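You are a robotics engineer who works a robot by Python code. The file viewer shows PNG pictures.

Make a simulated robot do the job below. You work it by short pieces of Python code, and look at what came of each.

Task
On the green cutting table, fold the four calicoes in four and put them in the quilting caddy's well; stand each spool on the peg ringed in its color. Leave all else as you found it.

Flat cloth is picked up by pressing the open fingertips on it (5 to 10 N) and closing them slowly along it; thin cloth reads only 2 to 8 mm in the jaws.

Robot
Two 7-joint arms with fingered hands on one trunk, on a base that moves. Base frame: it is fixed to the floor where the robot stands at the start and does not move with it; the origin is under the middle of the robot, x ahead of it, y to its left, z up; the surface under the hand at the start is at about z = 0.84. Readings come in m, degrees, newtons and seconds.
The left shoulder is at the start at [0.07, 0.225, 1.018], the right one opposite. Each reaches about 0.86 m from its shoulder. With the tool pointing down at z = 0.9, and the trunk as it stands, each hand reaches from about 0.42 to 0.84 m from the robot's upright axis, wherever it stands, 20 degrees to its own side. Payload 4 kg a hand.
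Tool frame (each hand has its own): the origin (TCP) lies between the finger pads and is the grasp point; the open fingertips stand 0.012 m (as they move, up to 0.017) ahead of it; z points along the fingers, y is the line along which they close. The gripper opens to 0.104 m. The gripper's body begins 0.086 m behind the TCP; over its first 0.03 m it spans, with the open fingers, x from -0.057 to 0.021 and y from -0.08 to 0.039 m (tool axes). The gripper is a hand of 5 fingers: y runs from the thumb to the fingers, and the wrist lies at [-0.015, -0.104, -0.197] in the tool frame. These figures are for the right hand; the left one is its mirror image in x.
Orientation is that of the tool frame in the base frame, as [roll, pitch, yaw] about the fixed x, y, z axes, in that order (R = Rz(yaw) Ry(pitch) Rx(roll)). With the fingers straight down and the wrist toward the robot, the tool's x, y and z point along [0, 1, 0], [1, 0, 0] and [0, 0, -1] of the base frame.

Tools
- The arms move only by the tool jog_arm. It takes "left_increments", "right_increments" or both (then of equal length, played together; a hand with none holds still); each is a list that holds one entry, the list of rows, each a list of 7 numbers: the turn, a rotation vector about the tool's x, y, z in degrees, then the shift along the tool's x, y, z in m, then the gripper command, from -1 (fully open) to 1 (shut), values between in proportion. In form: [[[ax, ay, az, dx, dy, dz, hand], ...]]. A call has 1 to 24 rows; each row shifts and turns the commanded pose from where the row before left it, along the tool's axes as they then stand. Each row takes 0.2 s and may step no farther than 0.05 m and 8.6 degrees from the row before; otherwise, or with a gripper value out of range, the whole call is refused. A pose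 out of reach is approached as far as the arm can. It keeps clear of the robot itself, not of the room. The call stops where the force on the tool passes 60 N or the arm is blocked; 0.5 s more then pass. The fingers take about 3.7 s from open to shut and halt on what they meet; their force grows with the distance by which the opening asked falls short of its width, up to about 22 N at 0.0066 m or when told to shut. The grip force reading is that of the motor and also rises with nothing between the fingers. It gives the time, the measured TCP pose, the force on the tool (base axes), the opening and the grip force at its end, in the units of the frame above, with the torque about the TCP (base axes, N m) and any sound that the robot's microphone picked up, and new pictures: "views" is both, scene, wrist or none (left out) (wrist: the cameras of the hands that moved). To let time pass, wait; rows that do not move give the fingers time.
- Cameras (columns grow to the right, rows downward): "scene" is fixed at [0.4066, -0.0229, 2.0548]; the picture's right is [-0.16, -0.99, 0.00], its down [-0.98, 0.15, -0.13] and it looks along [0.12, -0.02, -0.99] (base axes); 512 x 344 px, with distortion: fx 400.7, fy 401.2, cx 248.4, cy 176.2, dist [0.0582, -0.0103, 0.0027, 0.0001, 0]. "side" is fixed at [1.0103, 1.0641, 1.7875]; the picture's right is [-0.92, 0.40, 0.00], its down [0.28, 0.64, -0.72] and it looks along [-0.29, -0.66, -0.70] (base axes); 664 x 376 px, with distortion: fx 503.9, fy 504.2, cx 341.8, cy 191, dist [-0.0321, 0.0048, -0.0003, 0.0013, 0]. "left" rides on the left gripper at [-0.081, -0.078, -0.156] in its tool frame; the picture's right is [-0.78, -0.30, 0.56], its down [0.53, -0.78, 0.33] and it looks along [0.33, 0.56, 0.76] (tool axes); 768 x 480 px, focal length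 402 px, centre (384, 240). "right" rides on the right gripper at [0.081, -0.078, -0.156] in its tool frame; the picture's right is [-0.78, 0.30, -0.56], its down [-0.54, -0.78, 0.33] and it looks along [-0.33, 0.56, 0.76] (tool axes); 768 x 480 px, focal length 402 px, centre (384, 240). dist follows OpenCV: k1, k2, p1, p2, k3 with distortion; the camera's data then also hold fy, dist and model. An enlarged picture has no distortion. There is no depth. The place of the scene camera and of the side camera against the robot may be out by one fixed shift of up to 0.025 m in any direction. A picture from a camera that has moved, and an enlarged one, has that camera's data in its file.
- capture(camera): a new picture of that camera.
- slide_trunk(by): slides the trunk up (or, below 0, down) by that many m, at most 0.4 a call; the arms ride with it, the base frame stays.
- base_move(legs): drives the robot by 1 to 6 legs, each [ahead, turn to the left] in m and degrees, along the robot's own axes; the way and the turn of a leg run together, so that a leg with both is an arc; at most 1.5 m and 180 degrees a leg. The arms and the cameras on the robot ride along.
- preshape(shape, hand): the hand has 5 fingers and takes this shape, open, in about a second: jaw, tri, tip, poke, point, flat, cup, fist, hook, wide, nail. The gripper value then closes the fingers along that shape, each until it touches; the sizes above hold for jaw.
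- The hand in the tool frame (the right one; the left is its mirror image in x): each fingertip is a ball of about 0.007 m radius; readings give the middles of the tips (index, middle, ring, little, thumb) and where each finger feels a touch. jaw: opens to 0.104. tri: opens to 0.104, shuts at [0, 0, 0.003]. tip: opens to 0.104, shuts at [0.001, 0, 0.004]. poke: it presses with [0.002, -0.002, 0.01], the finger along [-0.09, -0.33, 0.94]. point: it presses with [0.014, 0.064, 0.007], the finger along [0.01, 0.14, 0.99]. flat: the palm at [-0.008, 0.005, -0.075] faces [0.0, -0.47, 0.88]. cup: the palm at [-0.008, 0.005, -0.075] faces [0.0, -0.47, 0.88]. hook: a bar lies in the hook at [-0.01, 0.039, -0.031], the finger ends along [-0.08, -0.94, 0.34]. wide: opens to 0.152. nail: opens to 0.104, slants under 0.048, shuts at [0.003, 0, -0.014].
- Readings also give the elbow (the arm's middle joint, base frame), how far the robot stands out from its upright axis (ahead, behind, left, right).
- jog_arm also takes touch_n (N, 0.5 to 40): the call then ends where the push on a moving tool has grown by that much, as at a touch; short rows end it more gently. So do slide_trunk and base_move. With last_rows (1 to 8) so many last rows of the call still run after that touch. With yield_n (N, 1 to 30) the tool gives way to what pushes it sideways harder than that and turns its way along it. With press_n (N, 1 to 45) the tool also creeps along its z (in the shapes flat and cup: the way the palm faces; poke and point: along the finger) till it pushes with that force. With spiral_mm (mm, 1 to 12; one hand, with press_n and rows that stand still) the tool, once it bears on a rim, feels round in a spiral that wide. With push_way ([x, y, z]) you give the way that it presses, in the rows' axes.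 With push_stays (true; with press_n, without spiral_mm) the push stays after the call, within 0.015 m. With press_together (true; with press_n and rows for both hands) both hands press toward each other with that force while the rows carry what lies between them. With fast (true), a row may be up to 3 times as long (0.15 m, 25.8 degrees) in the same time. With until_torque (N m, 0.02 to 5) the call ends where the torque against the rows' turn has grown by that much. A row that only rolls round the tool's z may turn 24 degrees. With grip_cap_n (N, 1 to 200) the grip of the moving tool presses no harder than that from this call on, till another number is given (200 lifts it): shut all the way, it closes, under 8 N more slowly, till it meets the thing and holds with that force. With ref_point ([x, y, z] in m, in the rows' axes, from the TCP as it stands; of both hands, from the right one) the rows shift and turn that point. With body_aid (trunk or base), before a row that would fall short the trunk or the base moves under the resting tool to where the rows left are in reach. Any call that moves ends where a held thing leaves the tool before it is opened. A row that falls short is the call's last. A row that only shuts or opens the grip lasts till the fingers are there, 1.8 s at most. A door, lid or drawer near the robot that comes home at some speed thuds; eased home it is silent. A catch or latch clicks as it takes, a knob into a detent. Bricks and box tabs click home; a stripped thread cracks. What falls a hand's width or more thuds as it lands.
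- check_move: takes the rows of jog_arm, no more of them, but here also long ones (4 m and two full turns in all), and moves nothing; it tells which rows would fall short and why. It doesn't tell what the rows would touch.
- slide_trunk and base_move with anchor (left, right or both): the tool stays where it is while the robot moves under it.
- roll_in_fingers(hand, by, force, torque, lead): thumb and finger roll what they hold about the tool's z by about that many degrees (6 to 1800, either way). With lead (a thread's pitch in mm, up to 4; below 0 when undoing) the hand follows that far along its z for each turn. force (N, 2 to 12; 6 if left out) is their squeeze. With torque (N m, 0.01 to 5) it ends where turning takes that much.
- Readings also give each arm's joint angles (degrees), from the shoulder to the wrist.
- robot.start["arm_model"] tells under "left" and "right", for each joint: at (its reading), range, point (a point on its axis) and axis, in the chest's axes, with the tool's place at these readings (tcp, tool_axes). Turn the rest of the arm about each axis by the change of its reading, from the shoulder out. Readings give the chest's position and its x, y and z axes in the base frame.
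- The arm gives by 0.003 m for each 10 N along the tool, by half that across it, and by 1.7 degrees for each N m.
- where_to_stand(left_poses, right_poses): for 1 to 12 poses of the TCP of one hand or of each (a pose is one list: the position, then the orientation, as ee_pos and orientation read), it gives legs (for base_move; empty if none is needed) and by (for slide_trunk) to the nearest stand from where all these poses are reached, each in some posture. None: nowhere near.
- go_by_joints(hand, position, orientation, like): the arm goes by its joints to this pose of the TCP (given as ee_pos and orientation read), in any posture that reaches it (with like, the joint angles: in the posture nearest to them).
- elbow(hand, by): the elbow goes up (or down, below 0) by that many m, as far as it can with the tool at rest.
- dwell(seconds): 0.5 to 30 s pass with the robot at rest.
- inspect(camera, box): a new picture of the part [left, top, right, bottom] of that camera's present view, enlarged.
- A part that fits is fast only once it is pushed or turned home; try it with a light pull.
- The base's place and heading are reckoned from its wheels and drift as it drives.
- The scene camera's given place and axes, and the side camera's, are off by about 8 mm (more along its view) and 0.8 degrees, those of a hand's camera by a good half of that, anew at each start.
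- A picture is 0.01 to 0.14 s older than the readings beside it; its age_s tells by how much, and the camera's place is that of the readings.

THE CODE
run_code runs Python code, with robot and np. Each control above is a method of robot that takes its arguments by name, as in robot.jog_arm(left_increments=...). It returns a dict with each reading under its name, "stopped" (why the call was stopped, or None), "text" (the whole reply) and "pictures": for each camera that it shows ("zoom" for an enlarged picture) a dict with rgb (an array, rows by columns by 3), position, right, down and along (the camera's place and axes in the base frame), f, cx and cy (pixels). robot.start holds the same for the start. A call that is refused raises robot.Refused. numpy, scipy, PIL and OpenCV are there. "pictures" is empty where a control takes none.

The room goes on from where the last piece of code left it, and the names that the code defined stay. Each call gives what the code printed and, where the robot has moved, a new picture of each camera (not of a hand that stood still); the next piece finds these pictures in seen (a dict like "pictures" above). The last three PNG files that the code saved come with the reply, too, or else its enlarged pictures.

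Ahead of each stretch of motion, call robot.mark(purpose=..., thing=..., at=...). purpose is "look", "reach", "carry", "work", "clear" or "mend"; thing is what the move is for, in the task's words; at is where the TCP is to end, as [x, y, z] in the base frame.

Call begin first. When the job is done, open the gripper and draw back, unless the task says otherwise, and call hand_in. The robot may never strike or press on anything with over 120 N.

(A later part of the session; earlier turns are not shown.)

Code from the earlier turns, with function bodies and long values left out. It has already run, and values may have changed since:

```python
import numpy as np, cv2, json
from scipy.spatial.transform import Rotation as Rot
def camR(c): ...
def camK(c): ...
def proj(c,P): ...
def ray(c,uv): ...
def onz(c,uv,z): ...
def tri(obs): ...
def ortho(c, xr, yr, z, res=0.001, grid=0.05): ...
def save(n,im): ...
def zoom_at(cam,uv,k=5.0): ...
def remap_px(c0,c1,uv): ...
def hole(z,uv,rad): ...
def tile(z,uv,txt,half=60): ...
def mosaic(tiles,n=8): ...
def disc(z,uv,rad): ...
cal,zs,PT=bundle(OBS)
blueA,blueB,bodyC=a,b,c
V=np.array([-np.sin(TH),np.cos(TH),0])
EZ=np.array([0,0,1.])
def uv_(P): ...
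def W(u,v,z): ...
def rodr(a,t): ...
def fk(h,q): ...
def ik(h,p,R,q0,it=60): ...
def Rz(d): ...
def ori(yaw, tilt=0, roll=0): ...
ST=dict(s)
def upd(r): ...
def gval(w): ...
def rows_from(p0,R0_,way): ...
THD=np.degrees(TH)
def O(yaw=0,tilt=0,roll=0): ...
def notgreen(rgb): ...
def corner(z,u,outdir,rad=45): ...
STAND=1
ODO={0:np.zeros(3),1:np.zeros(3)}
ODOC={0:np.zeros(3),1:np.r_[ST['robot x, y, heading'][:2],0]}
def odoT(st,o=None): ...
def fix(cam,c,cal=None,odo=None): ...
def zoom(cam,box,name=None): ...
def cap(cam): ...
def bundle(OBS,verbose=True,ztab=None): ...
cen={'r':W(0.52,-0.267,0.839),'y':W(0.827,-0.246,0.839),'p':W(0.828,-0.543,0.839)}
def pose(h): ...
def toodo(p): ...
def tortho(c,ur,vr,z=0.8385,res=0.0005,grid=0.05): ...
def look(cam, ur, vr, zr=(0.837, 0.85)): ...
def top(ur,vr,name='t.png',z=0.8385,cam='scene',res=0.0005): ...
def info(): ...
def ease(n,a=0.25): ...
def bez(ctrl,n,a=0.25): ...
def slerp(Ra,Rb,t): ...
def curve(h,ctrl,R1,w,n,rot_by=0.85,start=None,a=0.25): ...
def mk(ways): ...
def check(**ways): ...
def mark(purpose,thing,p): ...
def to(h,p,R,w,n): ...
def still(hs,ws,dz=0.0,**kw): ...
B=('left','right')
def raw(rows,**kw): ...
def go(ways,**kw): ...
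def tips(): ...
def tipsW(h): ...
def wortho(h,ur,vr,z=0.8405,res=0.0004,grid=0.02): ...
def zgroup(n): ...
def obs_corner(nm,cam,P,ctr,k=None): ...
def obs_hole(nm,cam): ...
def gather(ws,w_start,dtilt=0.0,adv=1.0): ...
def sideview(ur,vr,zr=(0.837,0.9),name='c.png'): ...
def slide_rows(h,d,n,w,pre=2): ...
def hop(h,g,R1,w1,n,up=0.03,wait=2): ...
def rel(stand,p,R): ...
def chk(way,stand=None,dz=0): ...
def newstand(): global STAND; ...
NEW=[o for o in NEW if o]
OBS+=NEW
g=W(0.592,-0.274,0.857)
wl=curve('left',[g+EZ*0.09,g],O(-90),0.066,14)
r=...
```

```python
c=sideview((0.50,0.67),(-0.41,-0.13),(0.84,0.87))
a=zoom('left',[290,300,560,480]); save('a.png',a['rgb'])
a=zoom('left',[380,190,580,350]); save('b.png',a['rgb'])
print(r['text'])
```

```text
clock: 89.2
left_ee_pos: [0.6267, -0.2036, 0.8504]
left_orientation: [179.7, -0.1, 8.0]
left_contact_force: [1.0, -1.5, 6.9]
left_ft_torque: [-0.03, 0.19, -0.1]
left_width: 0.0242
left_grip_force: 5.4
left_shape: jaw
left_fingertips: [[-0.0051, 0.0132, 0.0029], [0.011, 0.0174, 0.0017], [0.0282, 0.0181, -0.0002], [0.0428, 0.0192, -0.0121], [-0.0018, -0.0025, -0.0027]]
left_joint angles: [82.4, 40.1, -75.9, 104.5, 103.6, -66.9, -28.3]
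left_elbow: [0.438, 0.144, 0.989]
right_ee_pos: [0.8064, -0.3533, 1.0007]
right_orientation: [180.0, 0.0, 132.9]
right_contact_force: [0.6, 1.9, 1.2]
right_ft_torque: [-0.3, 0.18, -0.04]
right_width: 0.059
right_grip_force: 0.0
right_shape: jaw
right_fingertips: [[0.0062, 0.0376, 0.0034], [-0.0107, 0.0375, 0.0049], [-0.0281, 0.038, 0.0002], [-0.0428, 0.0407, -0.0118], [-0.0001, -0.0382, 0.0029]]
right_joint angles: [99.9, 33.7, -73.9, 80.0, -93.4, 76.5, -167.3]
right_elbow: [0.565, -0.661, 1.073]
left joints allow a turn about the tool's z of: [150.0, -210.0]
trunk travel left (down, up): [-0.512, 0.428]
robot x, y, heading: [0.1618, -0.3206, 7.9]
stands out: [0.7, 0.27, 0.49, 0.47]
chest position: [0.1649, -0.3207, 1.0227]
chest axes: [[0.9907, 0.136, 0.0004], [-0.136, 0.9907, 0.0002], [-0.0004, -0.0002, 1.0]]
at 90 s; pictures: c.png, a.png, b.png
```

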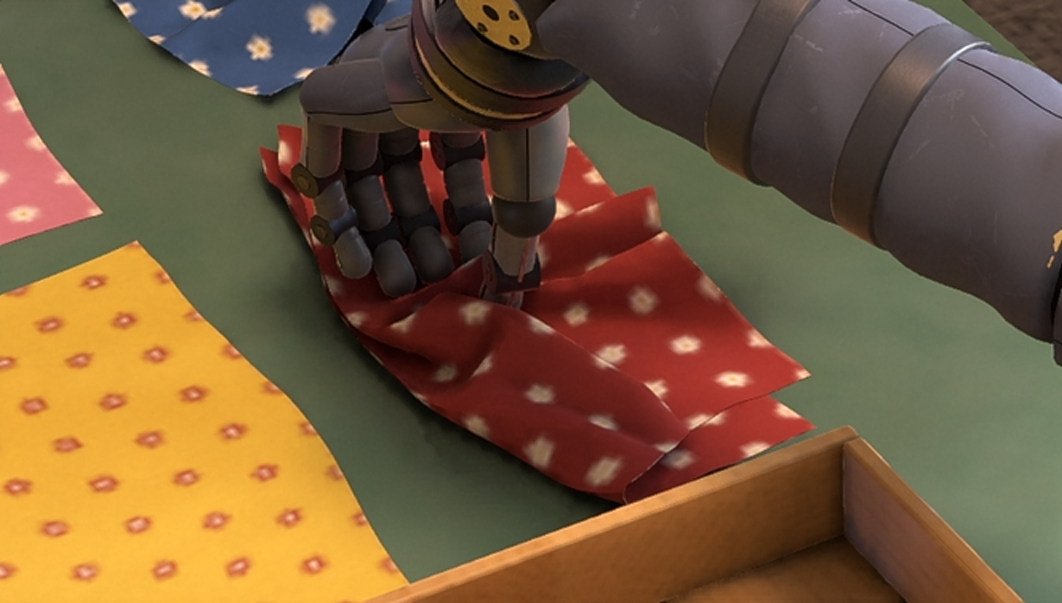

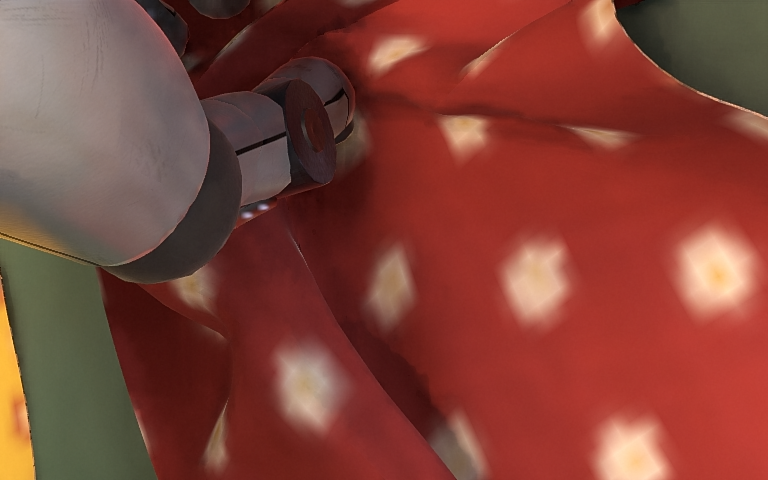

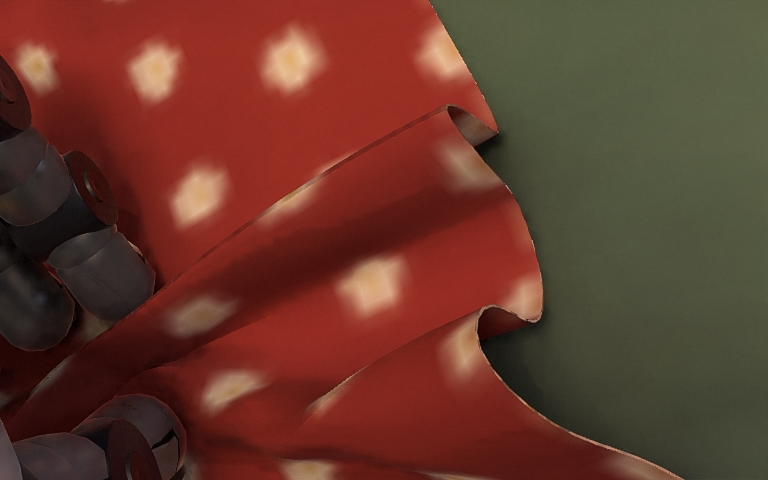

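```python
mark('mend','red calico',W(0.60,-0.20,0.96))
ws=[0.03,0.036,0.042,0.048,0.054,0.06,0.066,0.072,0.072]
rows=[[0,0,0,0,-0.0015,0,gval(w)] for w in ws]
r=raw(dict(left=rows),press_n=4); info(); tips()
p,R=pose('left')
r=go(dict(left=curve('left',[p+EZ*0.07,W(0.66,-0.16,0.96)],O(-75),0.072,8))); info()
c=sideview((0.50,0.67),(-0.41,-0.13),(0.84,0.87))
t=top((0.46,0.72),(-0.46,-0.08),z=0.843)
```

```text
left uvz [ 0.592  -0.2727  0.8522] F [1.5, -3.0, 5.4] w 0.0482 g 5.5 q [82.2, 42.0, -75.2, 105.1, 104.4, -67.7, -29.7] elbow z 0.989
right uvz [ 0.7489 -0.4594  1.0006] F [0.6, 2.0, 1.1] w 0.059 g 0.0 q [99.9, 33.7, -73.9, 80.0, -93.4, 76.5, -167.3] elbow z 1.073
stopped None clock 92.1
left [[-0.0056, 0.0319, 0.0031], [0.0104, 0.0357, 0.0023], [0.0281, 0.0356, 0.0011], [-0.0009, -0.0225, 0.0021]] [179.8, -0.2, 8.0] [0.1, 0.21, 0.0]
right [[0.0062, 0.0376, 0.0034], [-0.0107, 0.0375, 0.0049], [-0.0281, 0.038, 0.0002], [-0.0001, -0.0382, 0.0029]] [180.0, 0.0, 132.9] [-0.3, 0.16, -0.08]
STOPPED stopped in row 3 (left hand): the held thing left the tool; the commanded pose is now the measured one
  > stopped in row 3 (left hand): the held thing left the tool; the commanded pose is now the measured one
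left uvz [ 0.6018 -0.2555  0.8956] F [-1.3, -1.3, -0.5] w 0.0691 g 0.1 q [86.3, 43.6, -72.6, 104.2, 106.0, -71.2, -24.0] elbow z 1.008
right uvz [ 0.7493 -0.4588  1.0006] F [1.2, 1.8, 1.4] w 0.059 g 0.0 q [99.9, 33.7, -73.9, 80.0, -93.4, 76.5, -167.3] elbow z 1.073
stopped stopped in row 3 (left hand): the held thing left the tool; the commanded pose is now the measured one clock 93.2
at 93 s; pictures: scene, left, side, c.png, t.png
```

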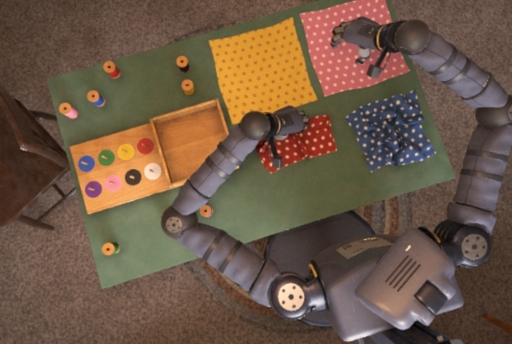

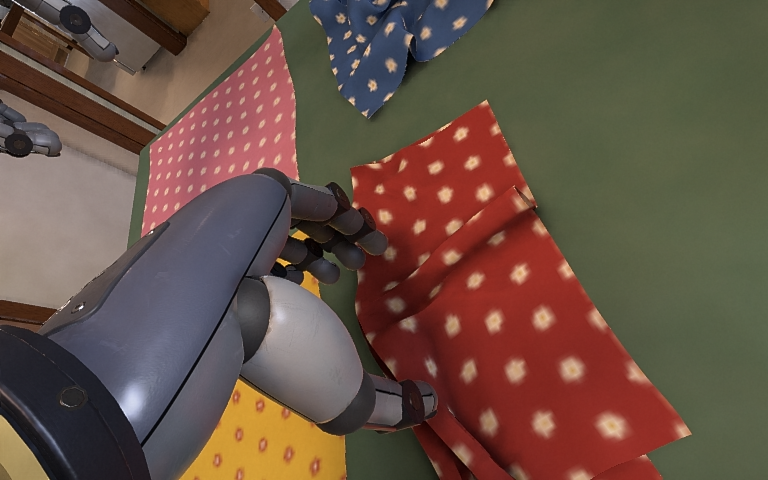

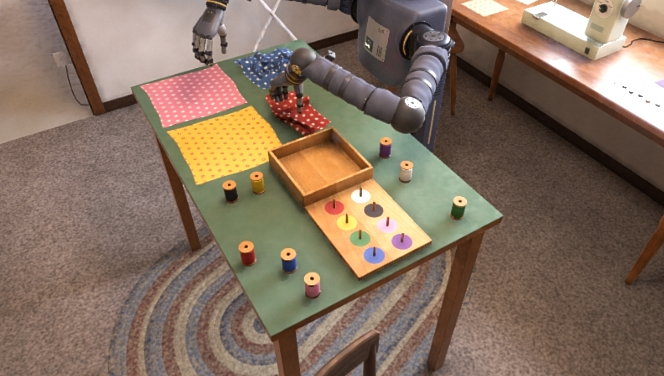

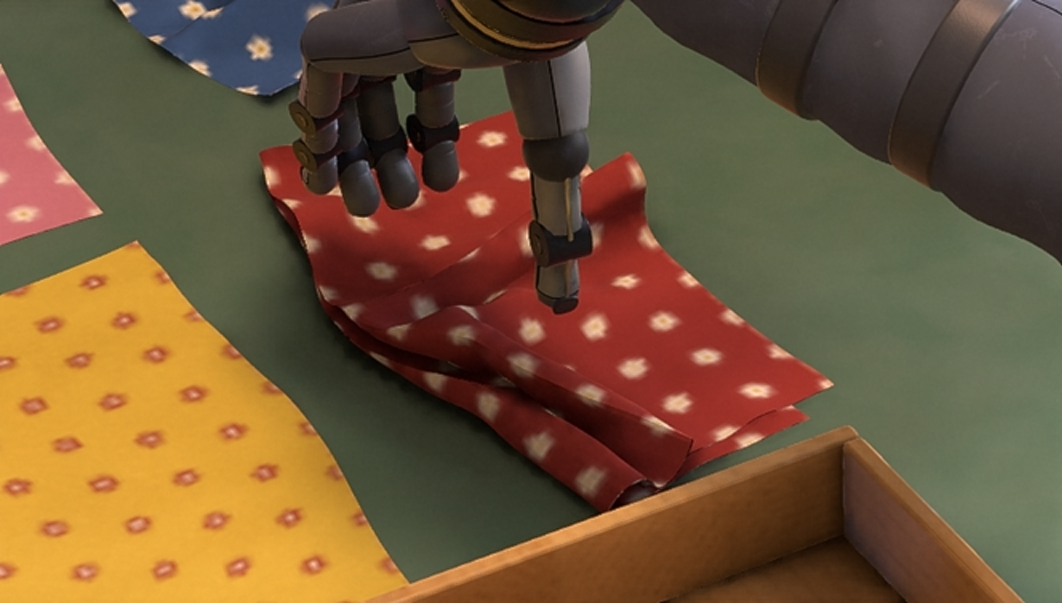

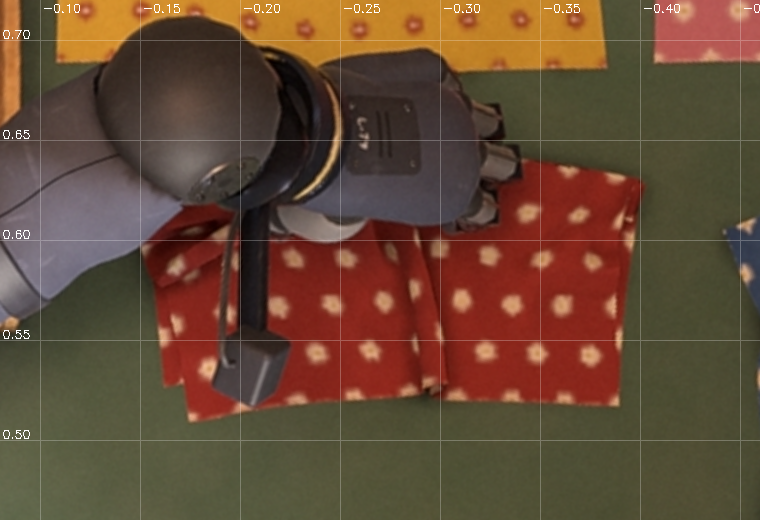

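```python
def rob(x,y,z,yaw,tilt,roll=0):
    bx,by,hd=ST['robot x, y, heading']; Ro,t_=odoT(STAND); T=Ro@Rz(hd)
    return T@np.array([x,y,z])+Ro@np.array([bx,by,0])+t_,T@ori(yaw,tilt,roll)
def tL(seq,dz=0):
    w=[rob(x,y,z-dz,yw,t) for x,y,z,yw,t in seq]
    t=chk({'left':w}); return t.replace('; with body_aid the robot looks for a place from which the rows are in reach','')[:230]
for ub in (0.0,-0.05,-0.1):
  for dz in (0,0.12):
    x=0.322-ub
    for y,yw in((0.11,-40),(0.11,-20),(0.11,0),(-0.025,-45),(0.23,-30)):
        print(ub,dz,y,yw,tL([(x+0.1,y+0.03,0.92,yw,20),(x-0.03,y+0.02,0.85,yw,55),(x,y,0.845,yw,55),(x+0.12,y,0.97,yw,15),(x+0.25,y,0.87,yw,-20)],dz))
```

```text
0.0 0 0.11 -40 left hand would fall short: row 2, 3, 4 (row 2: joint 4 at its end (1 is at the shoulder); short by 0.147 m and 35.0 degrees; another posture of the arm reaches the last pose)
0.0 0 0.11 -20 left hand would fall short: row 1, 2, 3, 4 (row 1: joint 4 at its end (1 is at the shoulder); short by 0.016 m and 11.0 degrees; another posture of the arm reaches the last pose)
0.0 0 0.11 0 left hand would fall short: row 1, 2, 3, 4 (row 1: joint 4 at its end (1 is at the shoulder); short by 0.024 m and 22.0 degrees; another posture of the arm reaches the last pose)
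0.0 0 -0.025 -45 left hand would fall short: row 2, 3, 4 (row 2: joint 4 at its end (1 is at the shoulder); short by 0.131 m and 31.0 degrees; another posture of the arm reaches the last pose)
0.0 0 0.23 -30 left hand would fall short: row 2, 3, 4 (row 2: joint 4 at its end (1 is at the shoulder); short by 0.134 m and 32.0 degrees; another posture of the arm reaches the last pose)
0.0 0.12 0.11 -40 left hand would fall short: row 2, 3, 4 (row 2: joint 4 at its end (1 is at the shoulder); short by 0.139 m and 33.0 degrees; another posture of the arm reaches the last pose)
0.0 0.12 0.11 -20 left hand would fall short: row 1, 2, 3, 4 (row 1: joint 4 at its end (1 is at the shoulder); short by 0.024 m and 12.0 degrees; another posture of the arm reaches the last pose)
0.0 0.12 0.11 0 left hand would fall short: row 1, 2, 3, 4 (row 1: joint 4 at its end (1 is at the shoulder); short by 0.038 m and 25.0 degrees; another posture of the arm reaches the last pose)
0.0 0.12 -0.025 -45 left hand would fall short: row 2 (row 2: joint 4 at its end (1 is at the shoulder); short by 0.104 m and 24.0 degrees; another posture of the arm reaches the last pose)
0.0 0.12 0.23 -30 left hand would fall short: row 4, 5 (row 4: joint 4 at its end (1 is at the shoulder); short by 0.104 m and 24.0 degrees; another posture of the arm reaches the last pose)
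-0.05 0 0.11 -40 left hand would fall short: row 2, 3, 4 (row 2: joint 4 at its end (1 is at the shoulder); short by 0.111 m and 26.0 degrees; another posture of the arm reaches the last pose)
-0.05 0 0.11 -20 left hand would fall short: row 2, 3, 4 (row 2: joint 4 at its end (1 is at the shoulder); short by 0.139 m and 33.0 degrees; another posture of the arm reaches the last pose)
-0.05 0 0.11 0 left hand would fall short: row 2, 3, 4 (row 2: joint 4 at its end (1 is at the shoulder); short by 0.142 m and 33.0 degrees; another posture of the arm reaches the last pose)
-0.05 0 -0.025 -45 left hand would fall short: row 2, 3, 4 (row 2: joint 4 at its end (1 is at the shoulder); short by 0.095 m and 22.0 degrees; another posture of the arm reaches the last pose)
-0.05 0 0.23 -30 left hand would fall short: row 2, 3, 4 (row 2: joint 4 at its end (1 is at the shoulder); short by 0.092 m and 22.0 degrees; another posture of the arm reaches the last pose)
-0.05 0.12 0.11 -40 every row is in reach
-0.05 0.12 0.11 -20 left hand would fall short: row 2, 3, 4 (row 2: joint 4 at its end (1 is at the shoulder); short by 0.126 m and 30.0 degrees; another posture of the arm reaches the last pose)
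-0.05 0.12 0.11 0 left hand would fall short: row 2, 3, 4 (row 2: joint 4 at its end (1 is at the shoulder); short by 0.13 m and 30.0 degrees; another posture of the arm reaches the last pose)
-0.05 0.12 -0.025 -45 every row is in reach
-0.05 0.12 0.23 -30 every row is in reach
-0.1 0 0.11 -40 left hand would fall short: row 2 (row 2: joint 4 at its end (1 is at the shoulder); short by 0.06 m and 14.0 degrees; another posture of the arm reaches the last pose)
-0.1 0 0.11 -20 left hand would fall short: row 2, 3, 4 (row 2: joint 4 at its end (1 is at the shoulder); short by 0.105 m and 25.0 degrees; another posture of the arm reaches the last pose)
-0.1 0 0.11 0 left hand would fall short: row 2, 3, 4 (row 2: joint 4 at its end (1 is at the shoulder); short by 0.109 m and 26.0 degrees; another posture of the arm reaches the last pose)
-0.1 0 -0.025 -45 left hand would fall short: row 2 (row 2: joint 4 at its end (1 is at the shoulder); short by 0.031 m and 7.0 degrees; another posture of the arm reaches the last pose)
-0.1 0 0.23 -30 every row is in reach
-0.1 0.12 0.11 -40 every row is in reach
-0.1 0.12 0.11 -20 every row is in reach
-0.1 0.12 0.11 0 every row is in reach
-0.1 0.12 -0.025 -45 every row is in reach
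-0.1 0.12 0.23 -30 every row is in reach
at 93 s; pictures: scene, side
```

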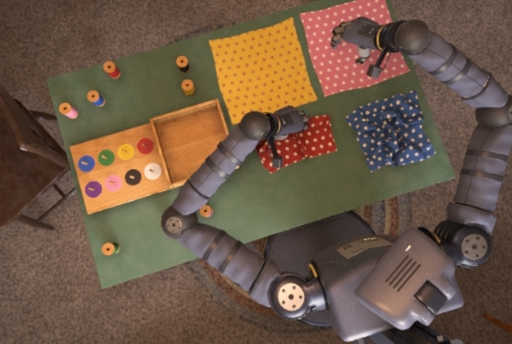

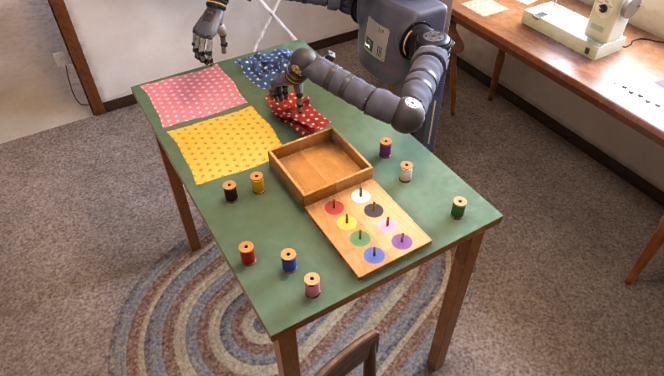

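```python
cd=fix('side',cap('side'))
a=fix('side',zoom('side',[440,0,664,190])); save('a.png',cv2.resize(a['rgb'],None,fx=1.6,fy=1.6,interpolation=cv2.INTER_CUBIC))
b=fix('side',zoom('side',[420,190,520,270])); save('b.png',b['rgb'])
c0=fix('side',bodyC)
print('chair/desk feet',uv_(onz(c0,np.array([[606,197],[622,265],[728,291],[775,262],[1186,667]])/2,0.0)))
for z in(0.72,0.76): print('desk edge',z,uv_(onz(c0,np.array([[1012,140],[1328,345],[730,3]])/2,z)))
t=top((0.33,0.72),(-0.73,-0.38),z=0.842,res=0.0004)
```

```text
chair/desk feet [[-0.5609 -1.3626]
 [-0.4105 -1.0723]
 [-0.576  -0.841 ]
 [-0.7618 -0.8766]
 [-0.5681  0.4989]]
desk edge 0.72 [[-0.6    -0.2174]
 [-0.5362  0.4217]
 [-0.5325 -0.9312]]
desk edge 0.76 [[-0.5339 -0.1743]
 [-0.4725  0.4407]
 [-0.4689 -0.8611]]
at 93 s; pictures: a.png, b.png, t.png
```

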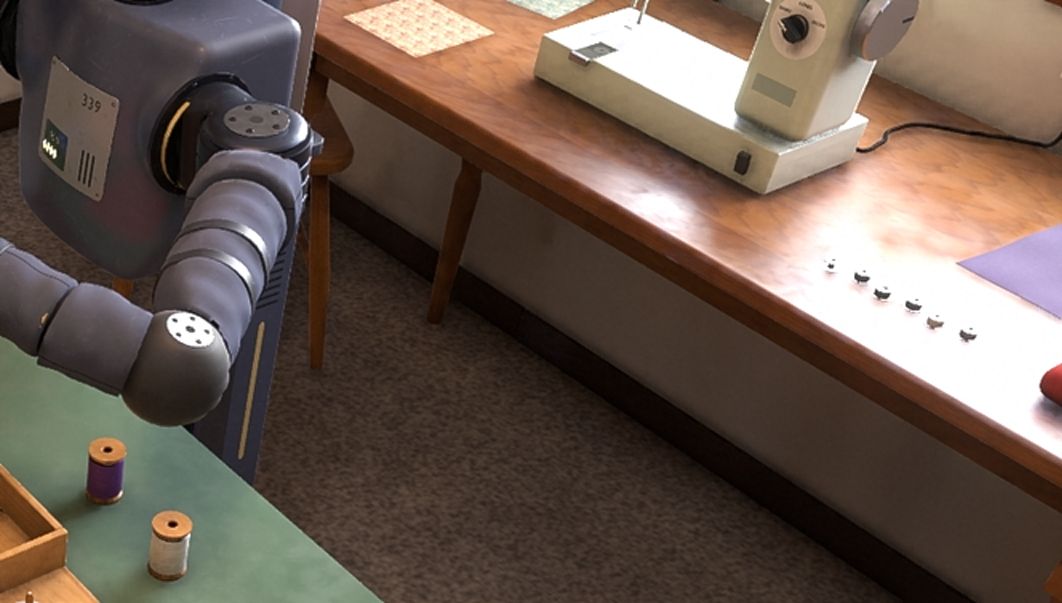

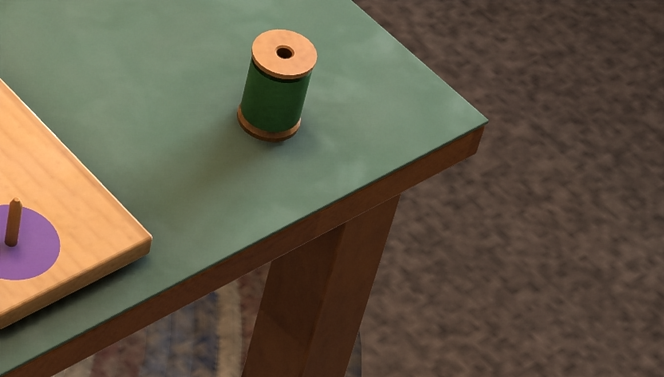

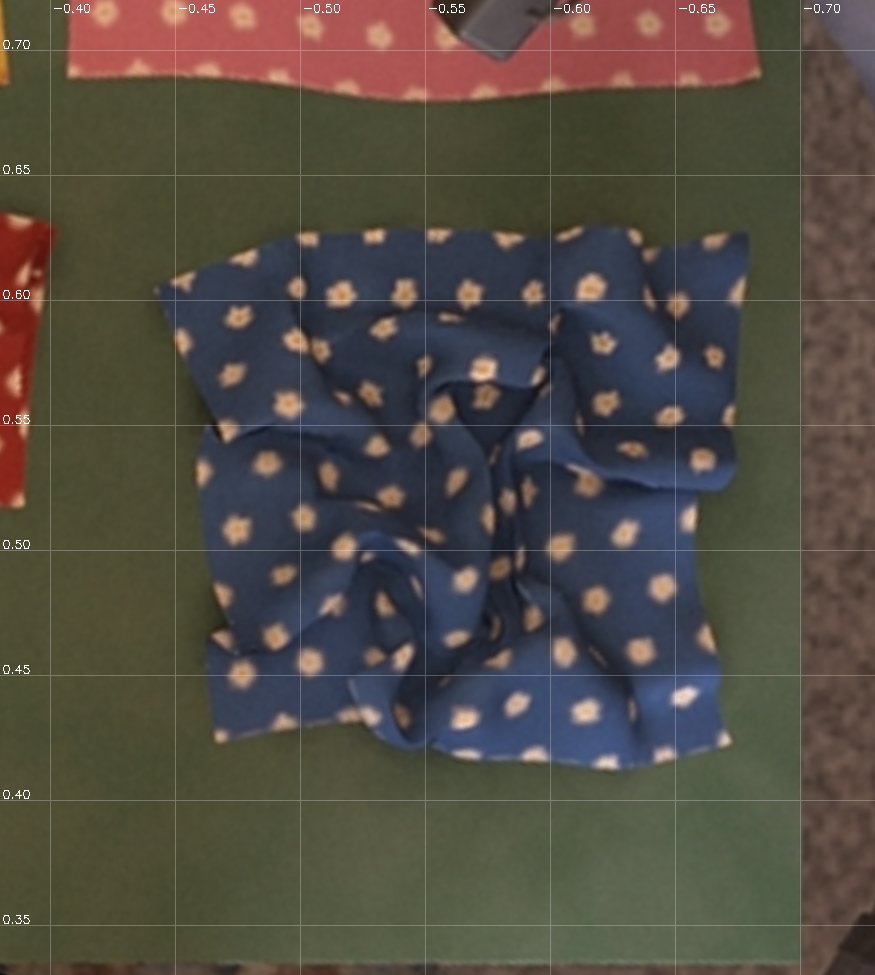

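```python
mark('reach','blue calico',W(0.606,-0.661,0.853))
r=upd(robot.slide_trunk(by=0.12)); print(r['stopped'])
r=upd(robot.base_move(legs=[[-0.05,42],[-0.195,0],[-0.05,-42]]))
print(r['stopped'],r['robot x, y, heading'])
newstand(); info()
def baseuv():
    Ro,t_=odoT(STAND); return uv_(Ro@np.r_[ST['robot x, y, heading'][:2],0]+t_),ST['robot x, y, heading'][2]+np.degrees(ODO[STAND][2])-THD
print(baseuv())
```

```text
None
None [-0.0555, -0.5162, 6.6]
left uvz [ 0.3598 -0.4261  1.0154] F [1.6, -1.8, -0.8] w 0.0715 g 0.1 q [85.9, 42.5, -72.7, 101.7, 106.2, -71.7, -25.5] elbow z 1.126
right uvz [ 0.5033 -0.6312  1.1207] F [0.3, 1.0, 2.0] w 0.059 g 0.0 q [99.4, 32.3, -74.0, 77.1, -93.3, 76.3, -169.0] elbow z 1.192
stopped None clock 100.7
(array([-0.1273, -0.4992]), np.float64(-1.5035335035918722))
at 101 s; pictures: scene, right, left, side
```

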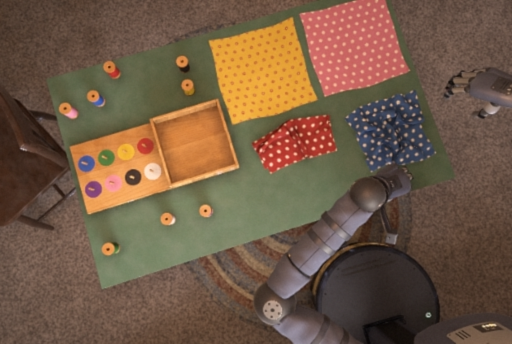

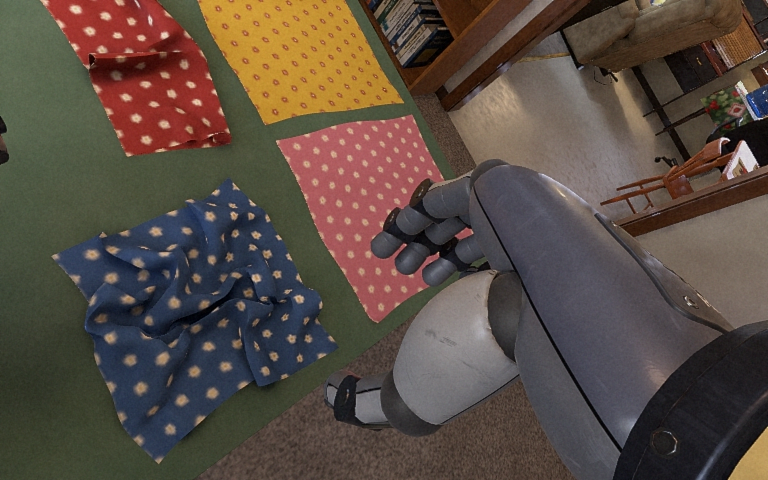

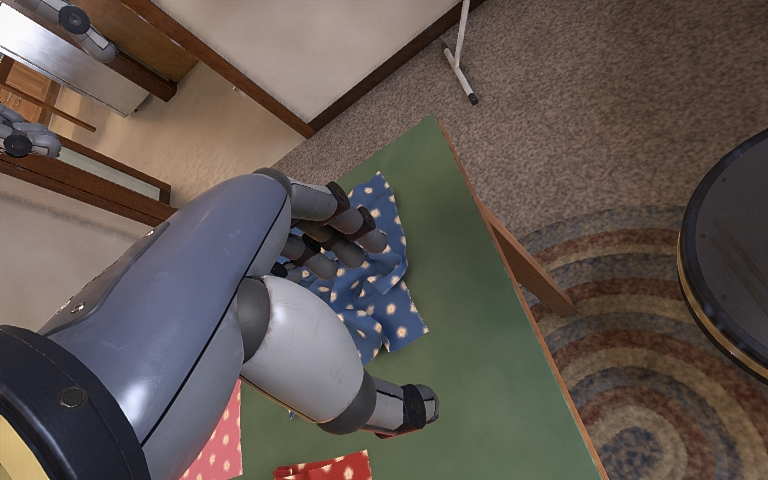

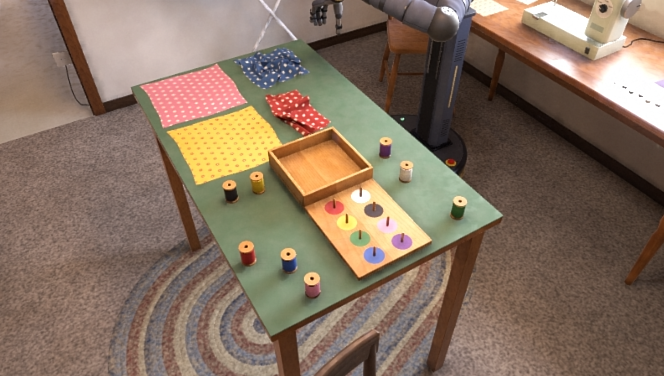

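```python
cen['l']=W(0.525,-0.565,0.841)
LB=dict(lNL=W(0.423,-0.466,0.841),lNR=W(0.424,-0.672,0.841),lFL=W(0.604,-0.442,0.841),lFR=W(0.627,-0.679,0.841))
NEW=[obs_corner(n,'right',PT[n],cen[n[0]]) for n in('yNR','pNL','pNR','yFR','pFL')]
NEW+=[obs_corner(n,c,LB[n],cen['l']) for n,c in(('lNL','right'),('lNR','right'),('lFR','right'),('lNL','left'),('lNR','left'),('lNL','scene'),('lNR','scene'),('lFR','scene'))]
NEW=[o for o in NEW if o]
z=zoom_at('left',(434,114),3); NEW.append(('tNR','left',z,remap_px(seen['left'],z,(434,114))))
save('m.png',mosaic([tile(o[2],o[3],o[1]+o[0]) for o in NEW]))
zs=bundle(OBS+NEW[:-1],ztab=0.8398)
print([(n,uv_(PT[n])) for n in('lNL','lNR','lFR','tNR','tNL')],baseuv())
def chestT():
    Ro,t_=odoT(STAND); return Ro@np.array(ST['chest axes']).T,Ro@np.array(ST['chest position'])+t_
def ikw(h,p,R,q0=None):
    Rc,pc=chestT(); q,e,pts=ik(h,Rc.T@(p-pc),Rc.T@R,ST[h+'_joint angles'] if q0 is None else q0,150); return q.round(0),round(e,4),(pts@Rc.T+pc)
q=[97,25,-80,75,85,-77,25]
for p,R in[(W(.606,-.661,.90),O(20)),(W(.32,-.68,.845),O(25,55)),(W(.57,-.68,.87),O(10,-20)),(W(.51,-.72,.845),O(80,55)),(W(.51,-.47,.87),O(85,-20))]:
    q,e,pts=ikw('right',p,R,q); print(q,e,pts[3,2].round(3))
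```

```text
scene [ 0.5937 -0.3053 -0.4334] [-0.0135  0.0158  0.0044]
side [ 0.085  -0.4224  0.1125] [-0.0001  0.0134 -0.0034]
left [ 0.0964  0.102  -0.014 ] [-0.0008 -0.0024 -0.0074]
right [0.0114 0.2371 0.0519] [ 0.0035  0.0007 -0.0023]
{0: (array([0., 0.]), np.float64(0.0)), 1: (array([0.0002, 0.0047]), np.float64(-0.3429341870214239)), 2: (array([-0.0013,  0.0033]), np.float64(-0.22232990217163054)), 3: (array([0.0009, 0.0106]), np.float64(-0.5398242681997896))}
{'c': 0.8405, 'd': 0.8568, 'h': 0.8913, 't': 0.8395, 'w': 0.8966}
rms mm 0.3471348822678852
yFL side 0 [-0.5296  1.9888]
[('lNL', array([ 0.4225, -0.4666])), ('lNR', array([ 0.4214, -0.6724])), ('lFR', array([ 0.6257, -0.6799])), ('tNR', array([ 0.3352, -0.7005])), ('tNL', array([0.3347, 0.3956]))] (array([-0.1233, -0.4934]), np.float64(-1.8092073521391523))
[ 83.  27. -84.  62.  74. -53.  16.] 0.0 1.103
[ -3.  64. -46. 125. -85. -34. 127.] 0.0 0.983
[ 81.  20. -80.  48.  74. -74.  17.] 0.0001 1.095
[  61.   21.  -38.    7.  135.  -99. -112.] 0.0017 1.002
[ 85. -20. -79.   4.  93. -81. -64.] 0.0158 1.116
at 101 s; pictures: m.png
```

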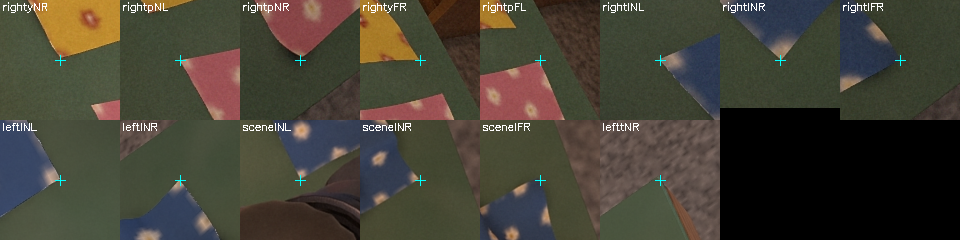

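```python
OBS+=NEW[:-1]
def by_joints(h,p,R,like):
    Ro,t_=odoT(STAND); e=Rot.from_matrix(Ro.T@R).as_euler('xyz',degrees=True)
    r=upd(robot.go_by_joints(hand=h,position=toodo(p),orientation=[float(x) for x in e],like=[float(x) for x in like])); print('stopped',r['stopped']); return r
g=W(0.59,-0.66,1.02)
q,e,pts=ikw('right',g,O(20,5),[90,28,-78,62,80,-66,14]); print(q,e)
mark('reach','blue calico',W(0.606,-0.661,0.853))
r=by_joints('right',g,O(20,5),q); info()
```

```text
[ 91.  32. -79.  72.  74. -61.  20.] 0.0001
stopped None
left uvz [ 0.3635 -0.4228  1.0154] F [0.1, -0.7, -0.4] w 0.0715 g 0.1 q [85.5, 42.5, -72.2, 101.7, 106.0, -72.0, -25.5] elbow z 1.125
right uvz [ 0.5884 -0.6592  1.0205] F [1.9, 0.1, 1.2] w 0.059 g 0.2 q [88.6, 30.3, -75.9, 68.6, 72.4, -62.1, 17.8] elbow z 1.137
stopped None clock 105.7
at 106 s; pictures: scene, right, side
```

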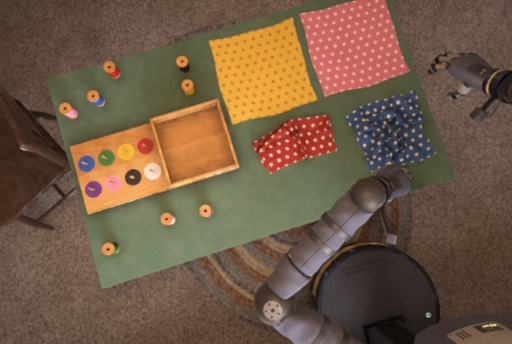

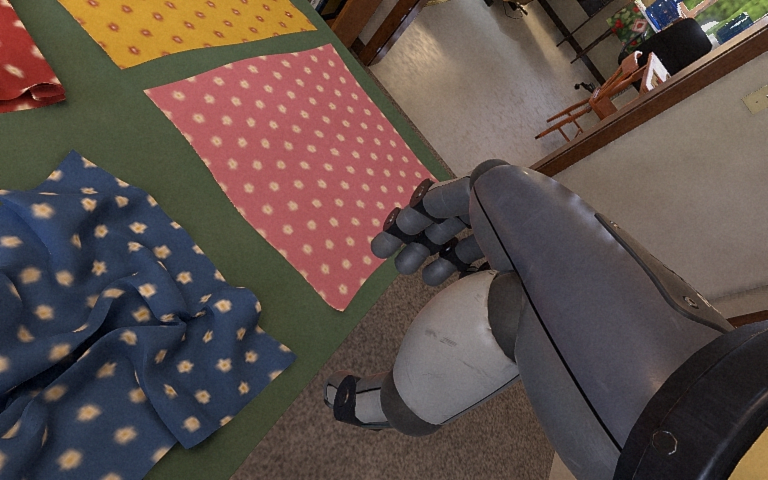

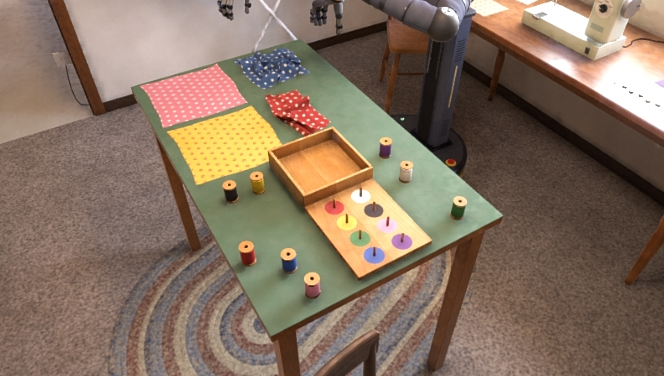

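```python
G0={'left':W(0.442,-0.488,0.855),'right':W(0.600,-0.660,0.855)}; RR={'left':O(-25),'right':O(20)}
ways={h:curve(h,[G0[h]+EZ*0.09,G0[h]],RR[h],0.012,12) for h in B}
if check(**ways):
    mark('reach','blue calico',G0['left'])
    r=go(ways); info()
    mark('work','blue calico',G0['left']+W(-0.064,0.064,0))
    r=raw(dict(left=slide_rows('left',W(-0.064,0.064,0),10,0.012,3),right=slide_rows('right',W(0,0,0),10,0.012,3)),press_n=5); info()
    t=top((0.30,0.72),(-0.73,-0.35),z=0.842,res=0.0005)
    c=sideview((0.34,0.66),(-0.70,-0.38),(0.84,0.87))
```

```text
left_increments 12 max step 0.02 5.94
right_increments 12 max step 0.0168 0.49
every row is in reach
left uvz [ 0.4432 -0.4883  0.8548] F [-0.6, -1.6, -0.6] w 0.013 g 0.1 q [76.0, 27.7, -88.5, 98.2, 48.0, -63.2, 55.1] elbow z 1.066
right uvz [ 0.6022 -0.6612  0.8549] F [1.1, 0.2, 1.6] w 0.0112 g 0.1 q [75.8, 24.5, -79.7, 56.4, 69.6, -50.5, 12.5] elbow z 1.067
stopped None clock 109.3
  > left_touch: [-, -, -, -, [-0.0033, -0.0156, 0.0105]]
left uvz [ 0.3803 -0.4259  0.8522] F [2.3, -4.6, 4.9] w 0.0121 g 0.1 q [73.0, 41.8, -88.2, 116.2, 43.8, -65.1, 59.0] elbow z 1.064
right uvz [ 0.6011 -0.661   0.8506] F [1.0, 1.1, 3.7] w 0.011 g 0.1 q [75.4, 24.5, -79.8, 56.3, 69.3, -50.0, 12.6] elbow z 1.064
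stopped None clock 112.4
at 112 s; pictures: scene, right, left, side, t.png, c.png
```

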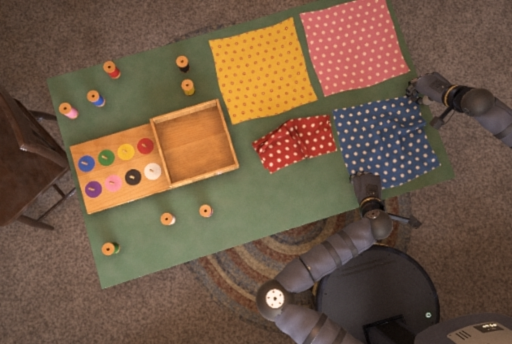

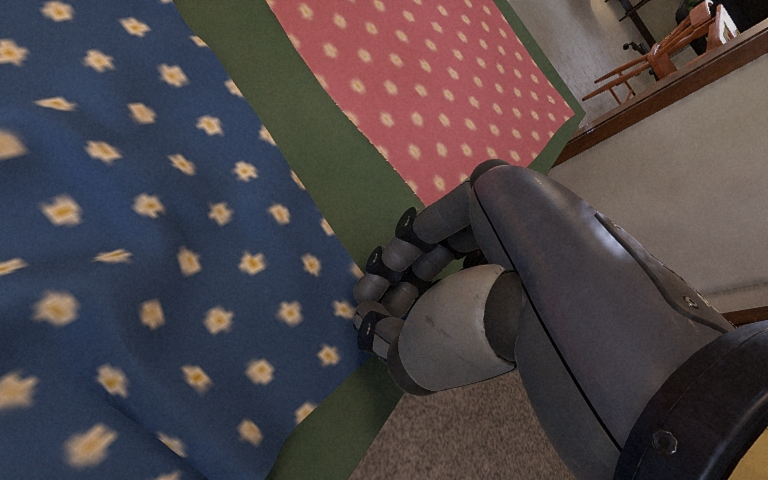

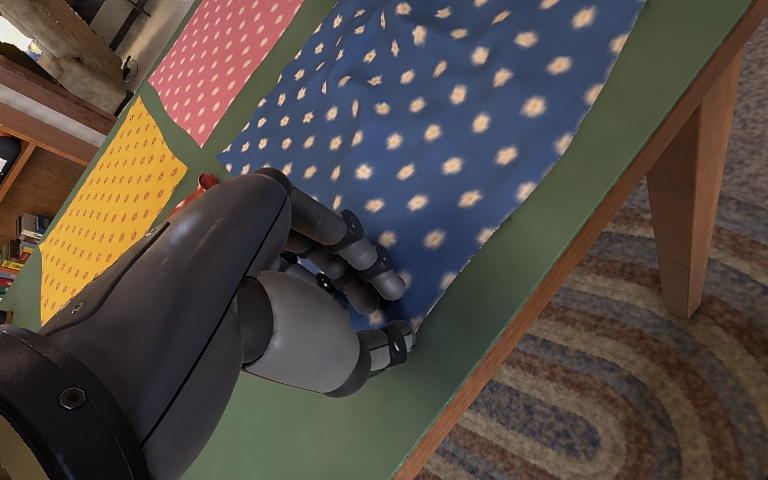

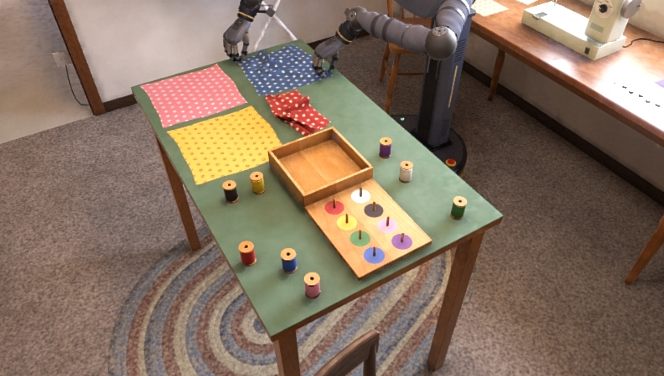

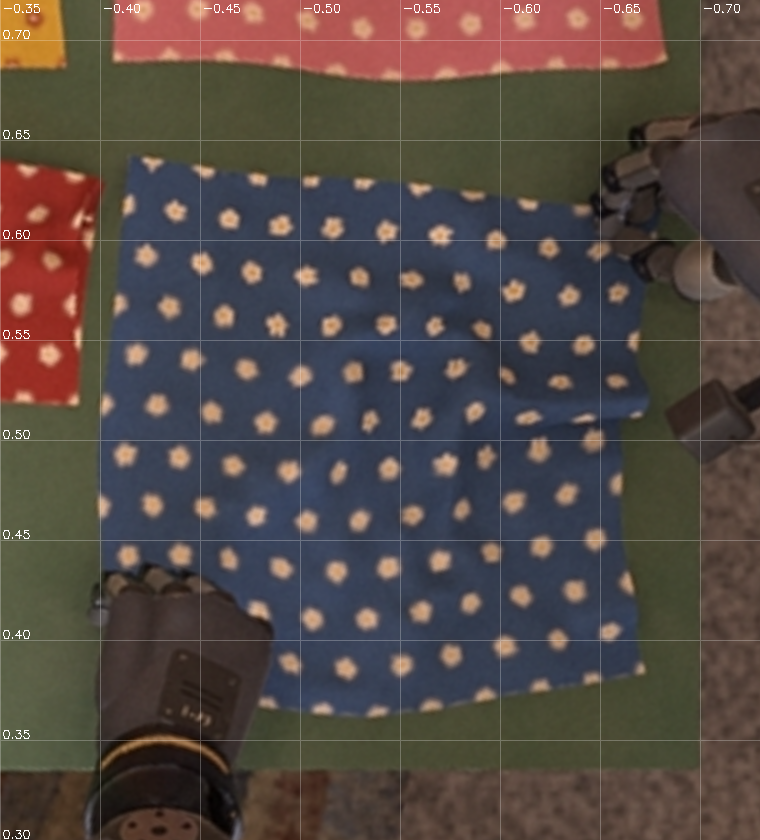

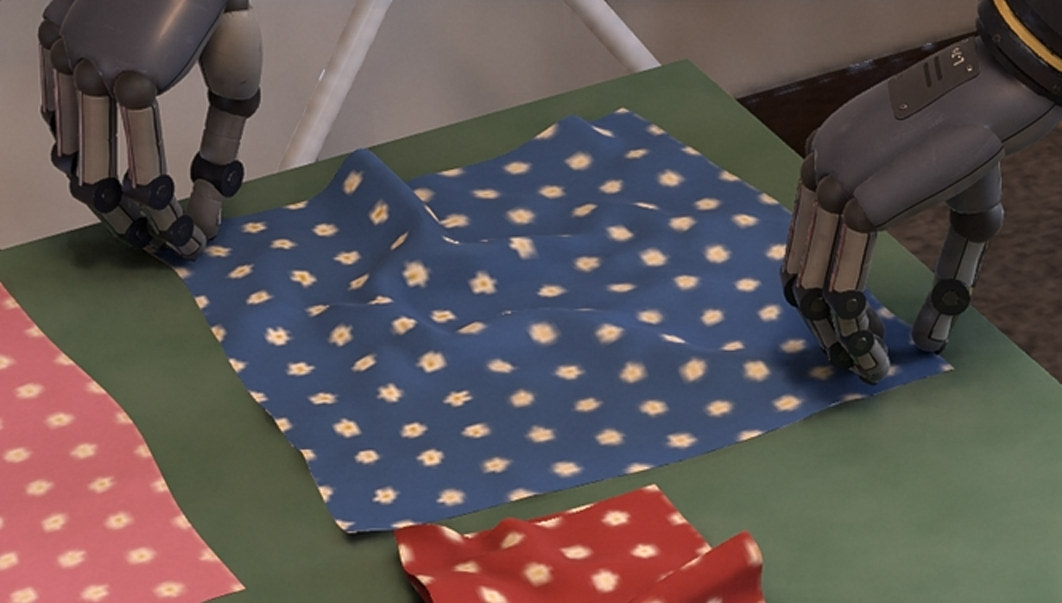

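```python
G0={'left':W(0.610,-0.445,0.856),'right':W(0.440,-0.622,0.856)}; RR={'left':O(-15),'right':O(10)}
ways={h:hop(h,G0[h],RR[h],0.012,12,0.055) for h in B}
# camera clearance between the two hands on the way
def campos(h,p,R): return p+R@np.array([0.081 if h=='right' else -0.081,-0.078,-0.156])
def handpts(h,p,R):
    sx=1 if h=='right' else -1
    L=[((0.081,-0.078,-0.156),0.028),((0.04,-0.075,-0.15),0.012),((-0.015,-0.104,-0.197),0.048),((-0.015,-0.06,-0.14),0.04),((-0.015,-0.01,-0.09),0.042),((-0.015,0.02,-0.04),0.04),((0,0,0),0.025)]
    return np.array([p+R@(np.array(a)*[sx,1,1]) for a,b in L]),np.array([b for a,b in L])
def gap(wl,wr):
    m=[]
    for a,b in zip(wl,wr):
        A,ra=handpts('left',a[0],a[1]); Bq,rb=handpts('right',b[0],b[1]); m.append((np.linalg.norm(A[:,None]-Bq[None],axis=2)-ra[:,None]-rb[None]).min())
    return np.round(m,3)
print(gap(ways['left'],ways['right']))
```

```text
[0.172 0.164 0.145 0.12  0.079 0.045 0.031 0.044 0.074 0.098 0.101 0.101]
at 112 s; pictures: none, as the robot has not moved
```

```python
p,R=pose('left'); ways['left']=curve('left',[p+EZ*0.075+V*0.02,G0['left']+EZ*0.075+V*0.03,G0['left']+EZ*0.002],RR['left'],0.012,12)
print(gap(ways['left'],ways['right']).min())
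def path_rows(h,ds,w,pre=3):
    # ds: cumulative horizontal offsets
    p,R=pose(h); D=np.diff(np.vstack([np.zeros(3),ds]),axis=0)@R; D[:,2]=0
    return [[0,0,0,0,0,0,gval(w)]]*pre+[[0,0,0,*d,gval(w)] for d in D]
if check(**ways):
    mark('reach','blue calico',G0['right'])
    r=go(ways); info()
    mark('work','blue calico',W(0.358,-0.68,0.852))
    a1=np.r_[ease(4),np.ones(7)]; a2=np.r_[np.zeros(3),ease(8)]
    dl=np.outer(a2,W(-0.060,-0.048,0)); dr=np.outer(a1,W(-0.024,-0.010,0))+np.outer(a2,W(-0.058,-0.048,0))
    r=raw(dict(left=path_rows('left',dl,0.012),right=path_rows('right',dr,0.012)),press_n=5); info()
    t=top((0.27,0.66),(-0.77,-0.37),z=0.842,res=0.0005)
    c=sideview((0.28,0.62),(-0.75,-0.42),(0.82,0.87))
```

```text
0.05
left_increments 12 max step 0.0285 0.98
right_increments 12 max step 0.0227 0.98
every row is in reach
left uvz [ 0.6084 -0.4439  0.853 ] F [-0.6, -2.3, -1.1] w 0.0134 g 0.1 q [77.0, 14.0, -82.7, 53.3, 59.0, -53.8, 32.1] elbow z 1.069
right uvz [ 0.441  -0.6226  0.8549] F [1.9, 0.2, 2.4] w 0.0095 g 0.0 q [72.1, 39.7, -83.8, 104.6, 44.7, -67.5, 59.4] elbow z 1.059
stopped None clock 115.9
  > left_touch: [[-0.0088, 0.0117, 0.0112], -, -, -, [-0.0037, -0.0126, 0.0113]]
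left uvz [ 0.5501 -0.4914  0.852 ] F [3.8, -0.1, 6.8] w 0.0077 g 0.0 q [75.5, 15.8, -84.0, 69.8, 49.9, -60.3, 47.9] elbow z 1.061
right uvz [ 0.3588 -0.6797  0.8514] F [1.1, 2.7, 6.0] w 0.0095 g 1.2 q [67.4, 55.9, -83.2, 123.3, 40.9, -67.4, 62.9] elbow z 1.064
stopped None clock 119.2
at 120 s; pictures: scene, right, left, side, t.png, c.png
```

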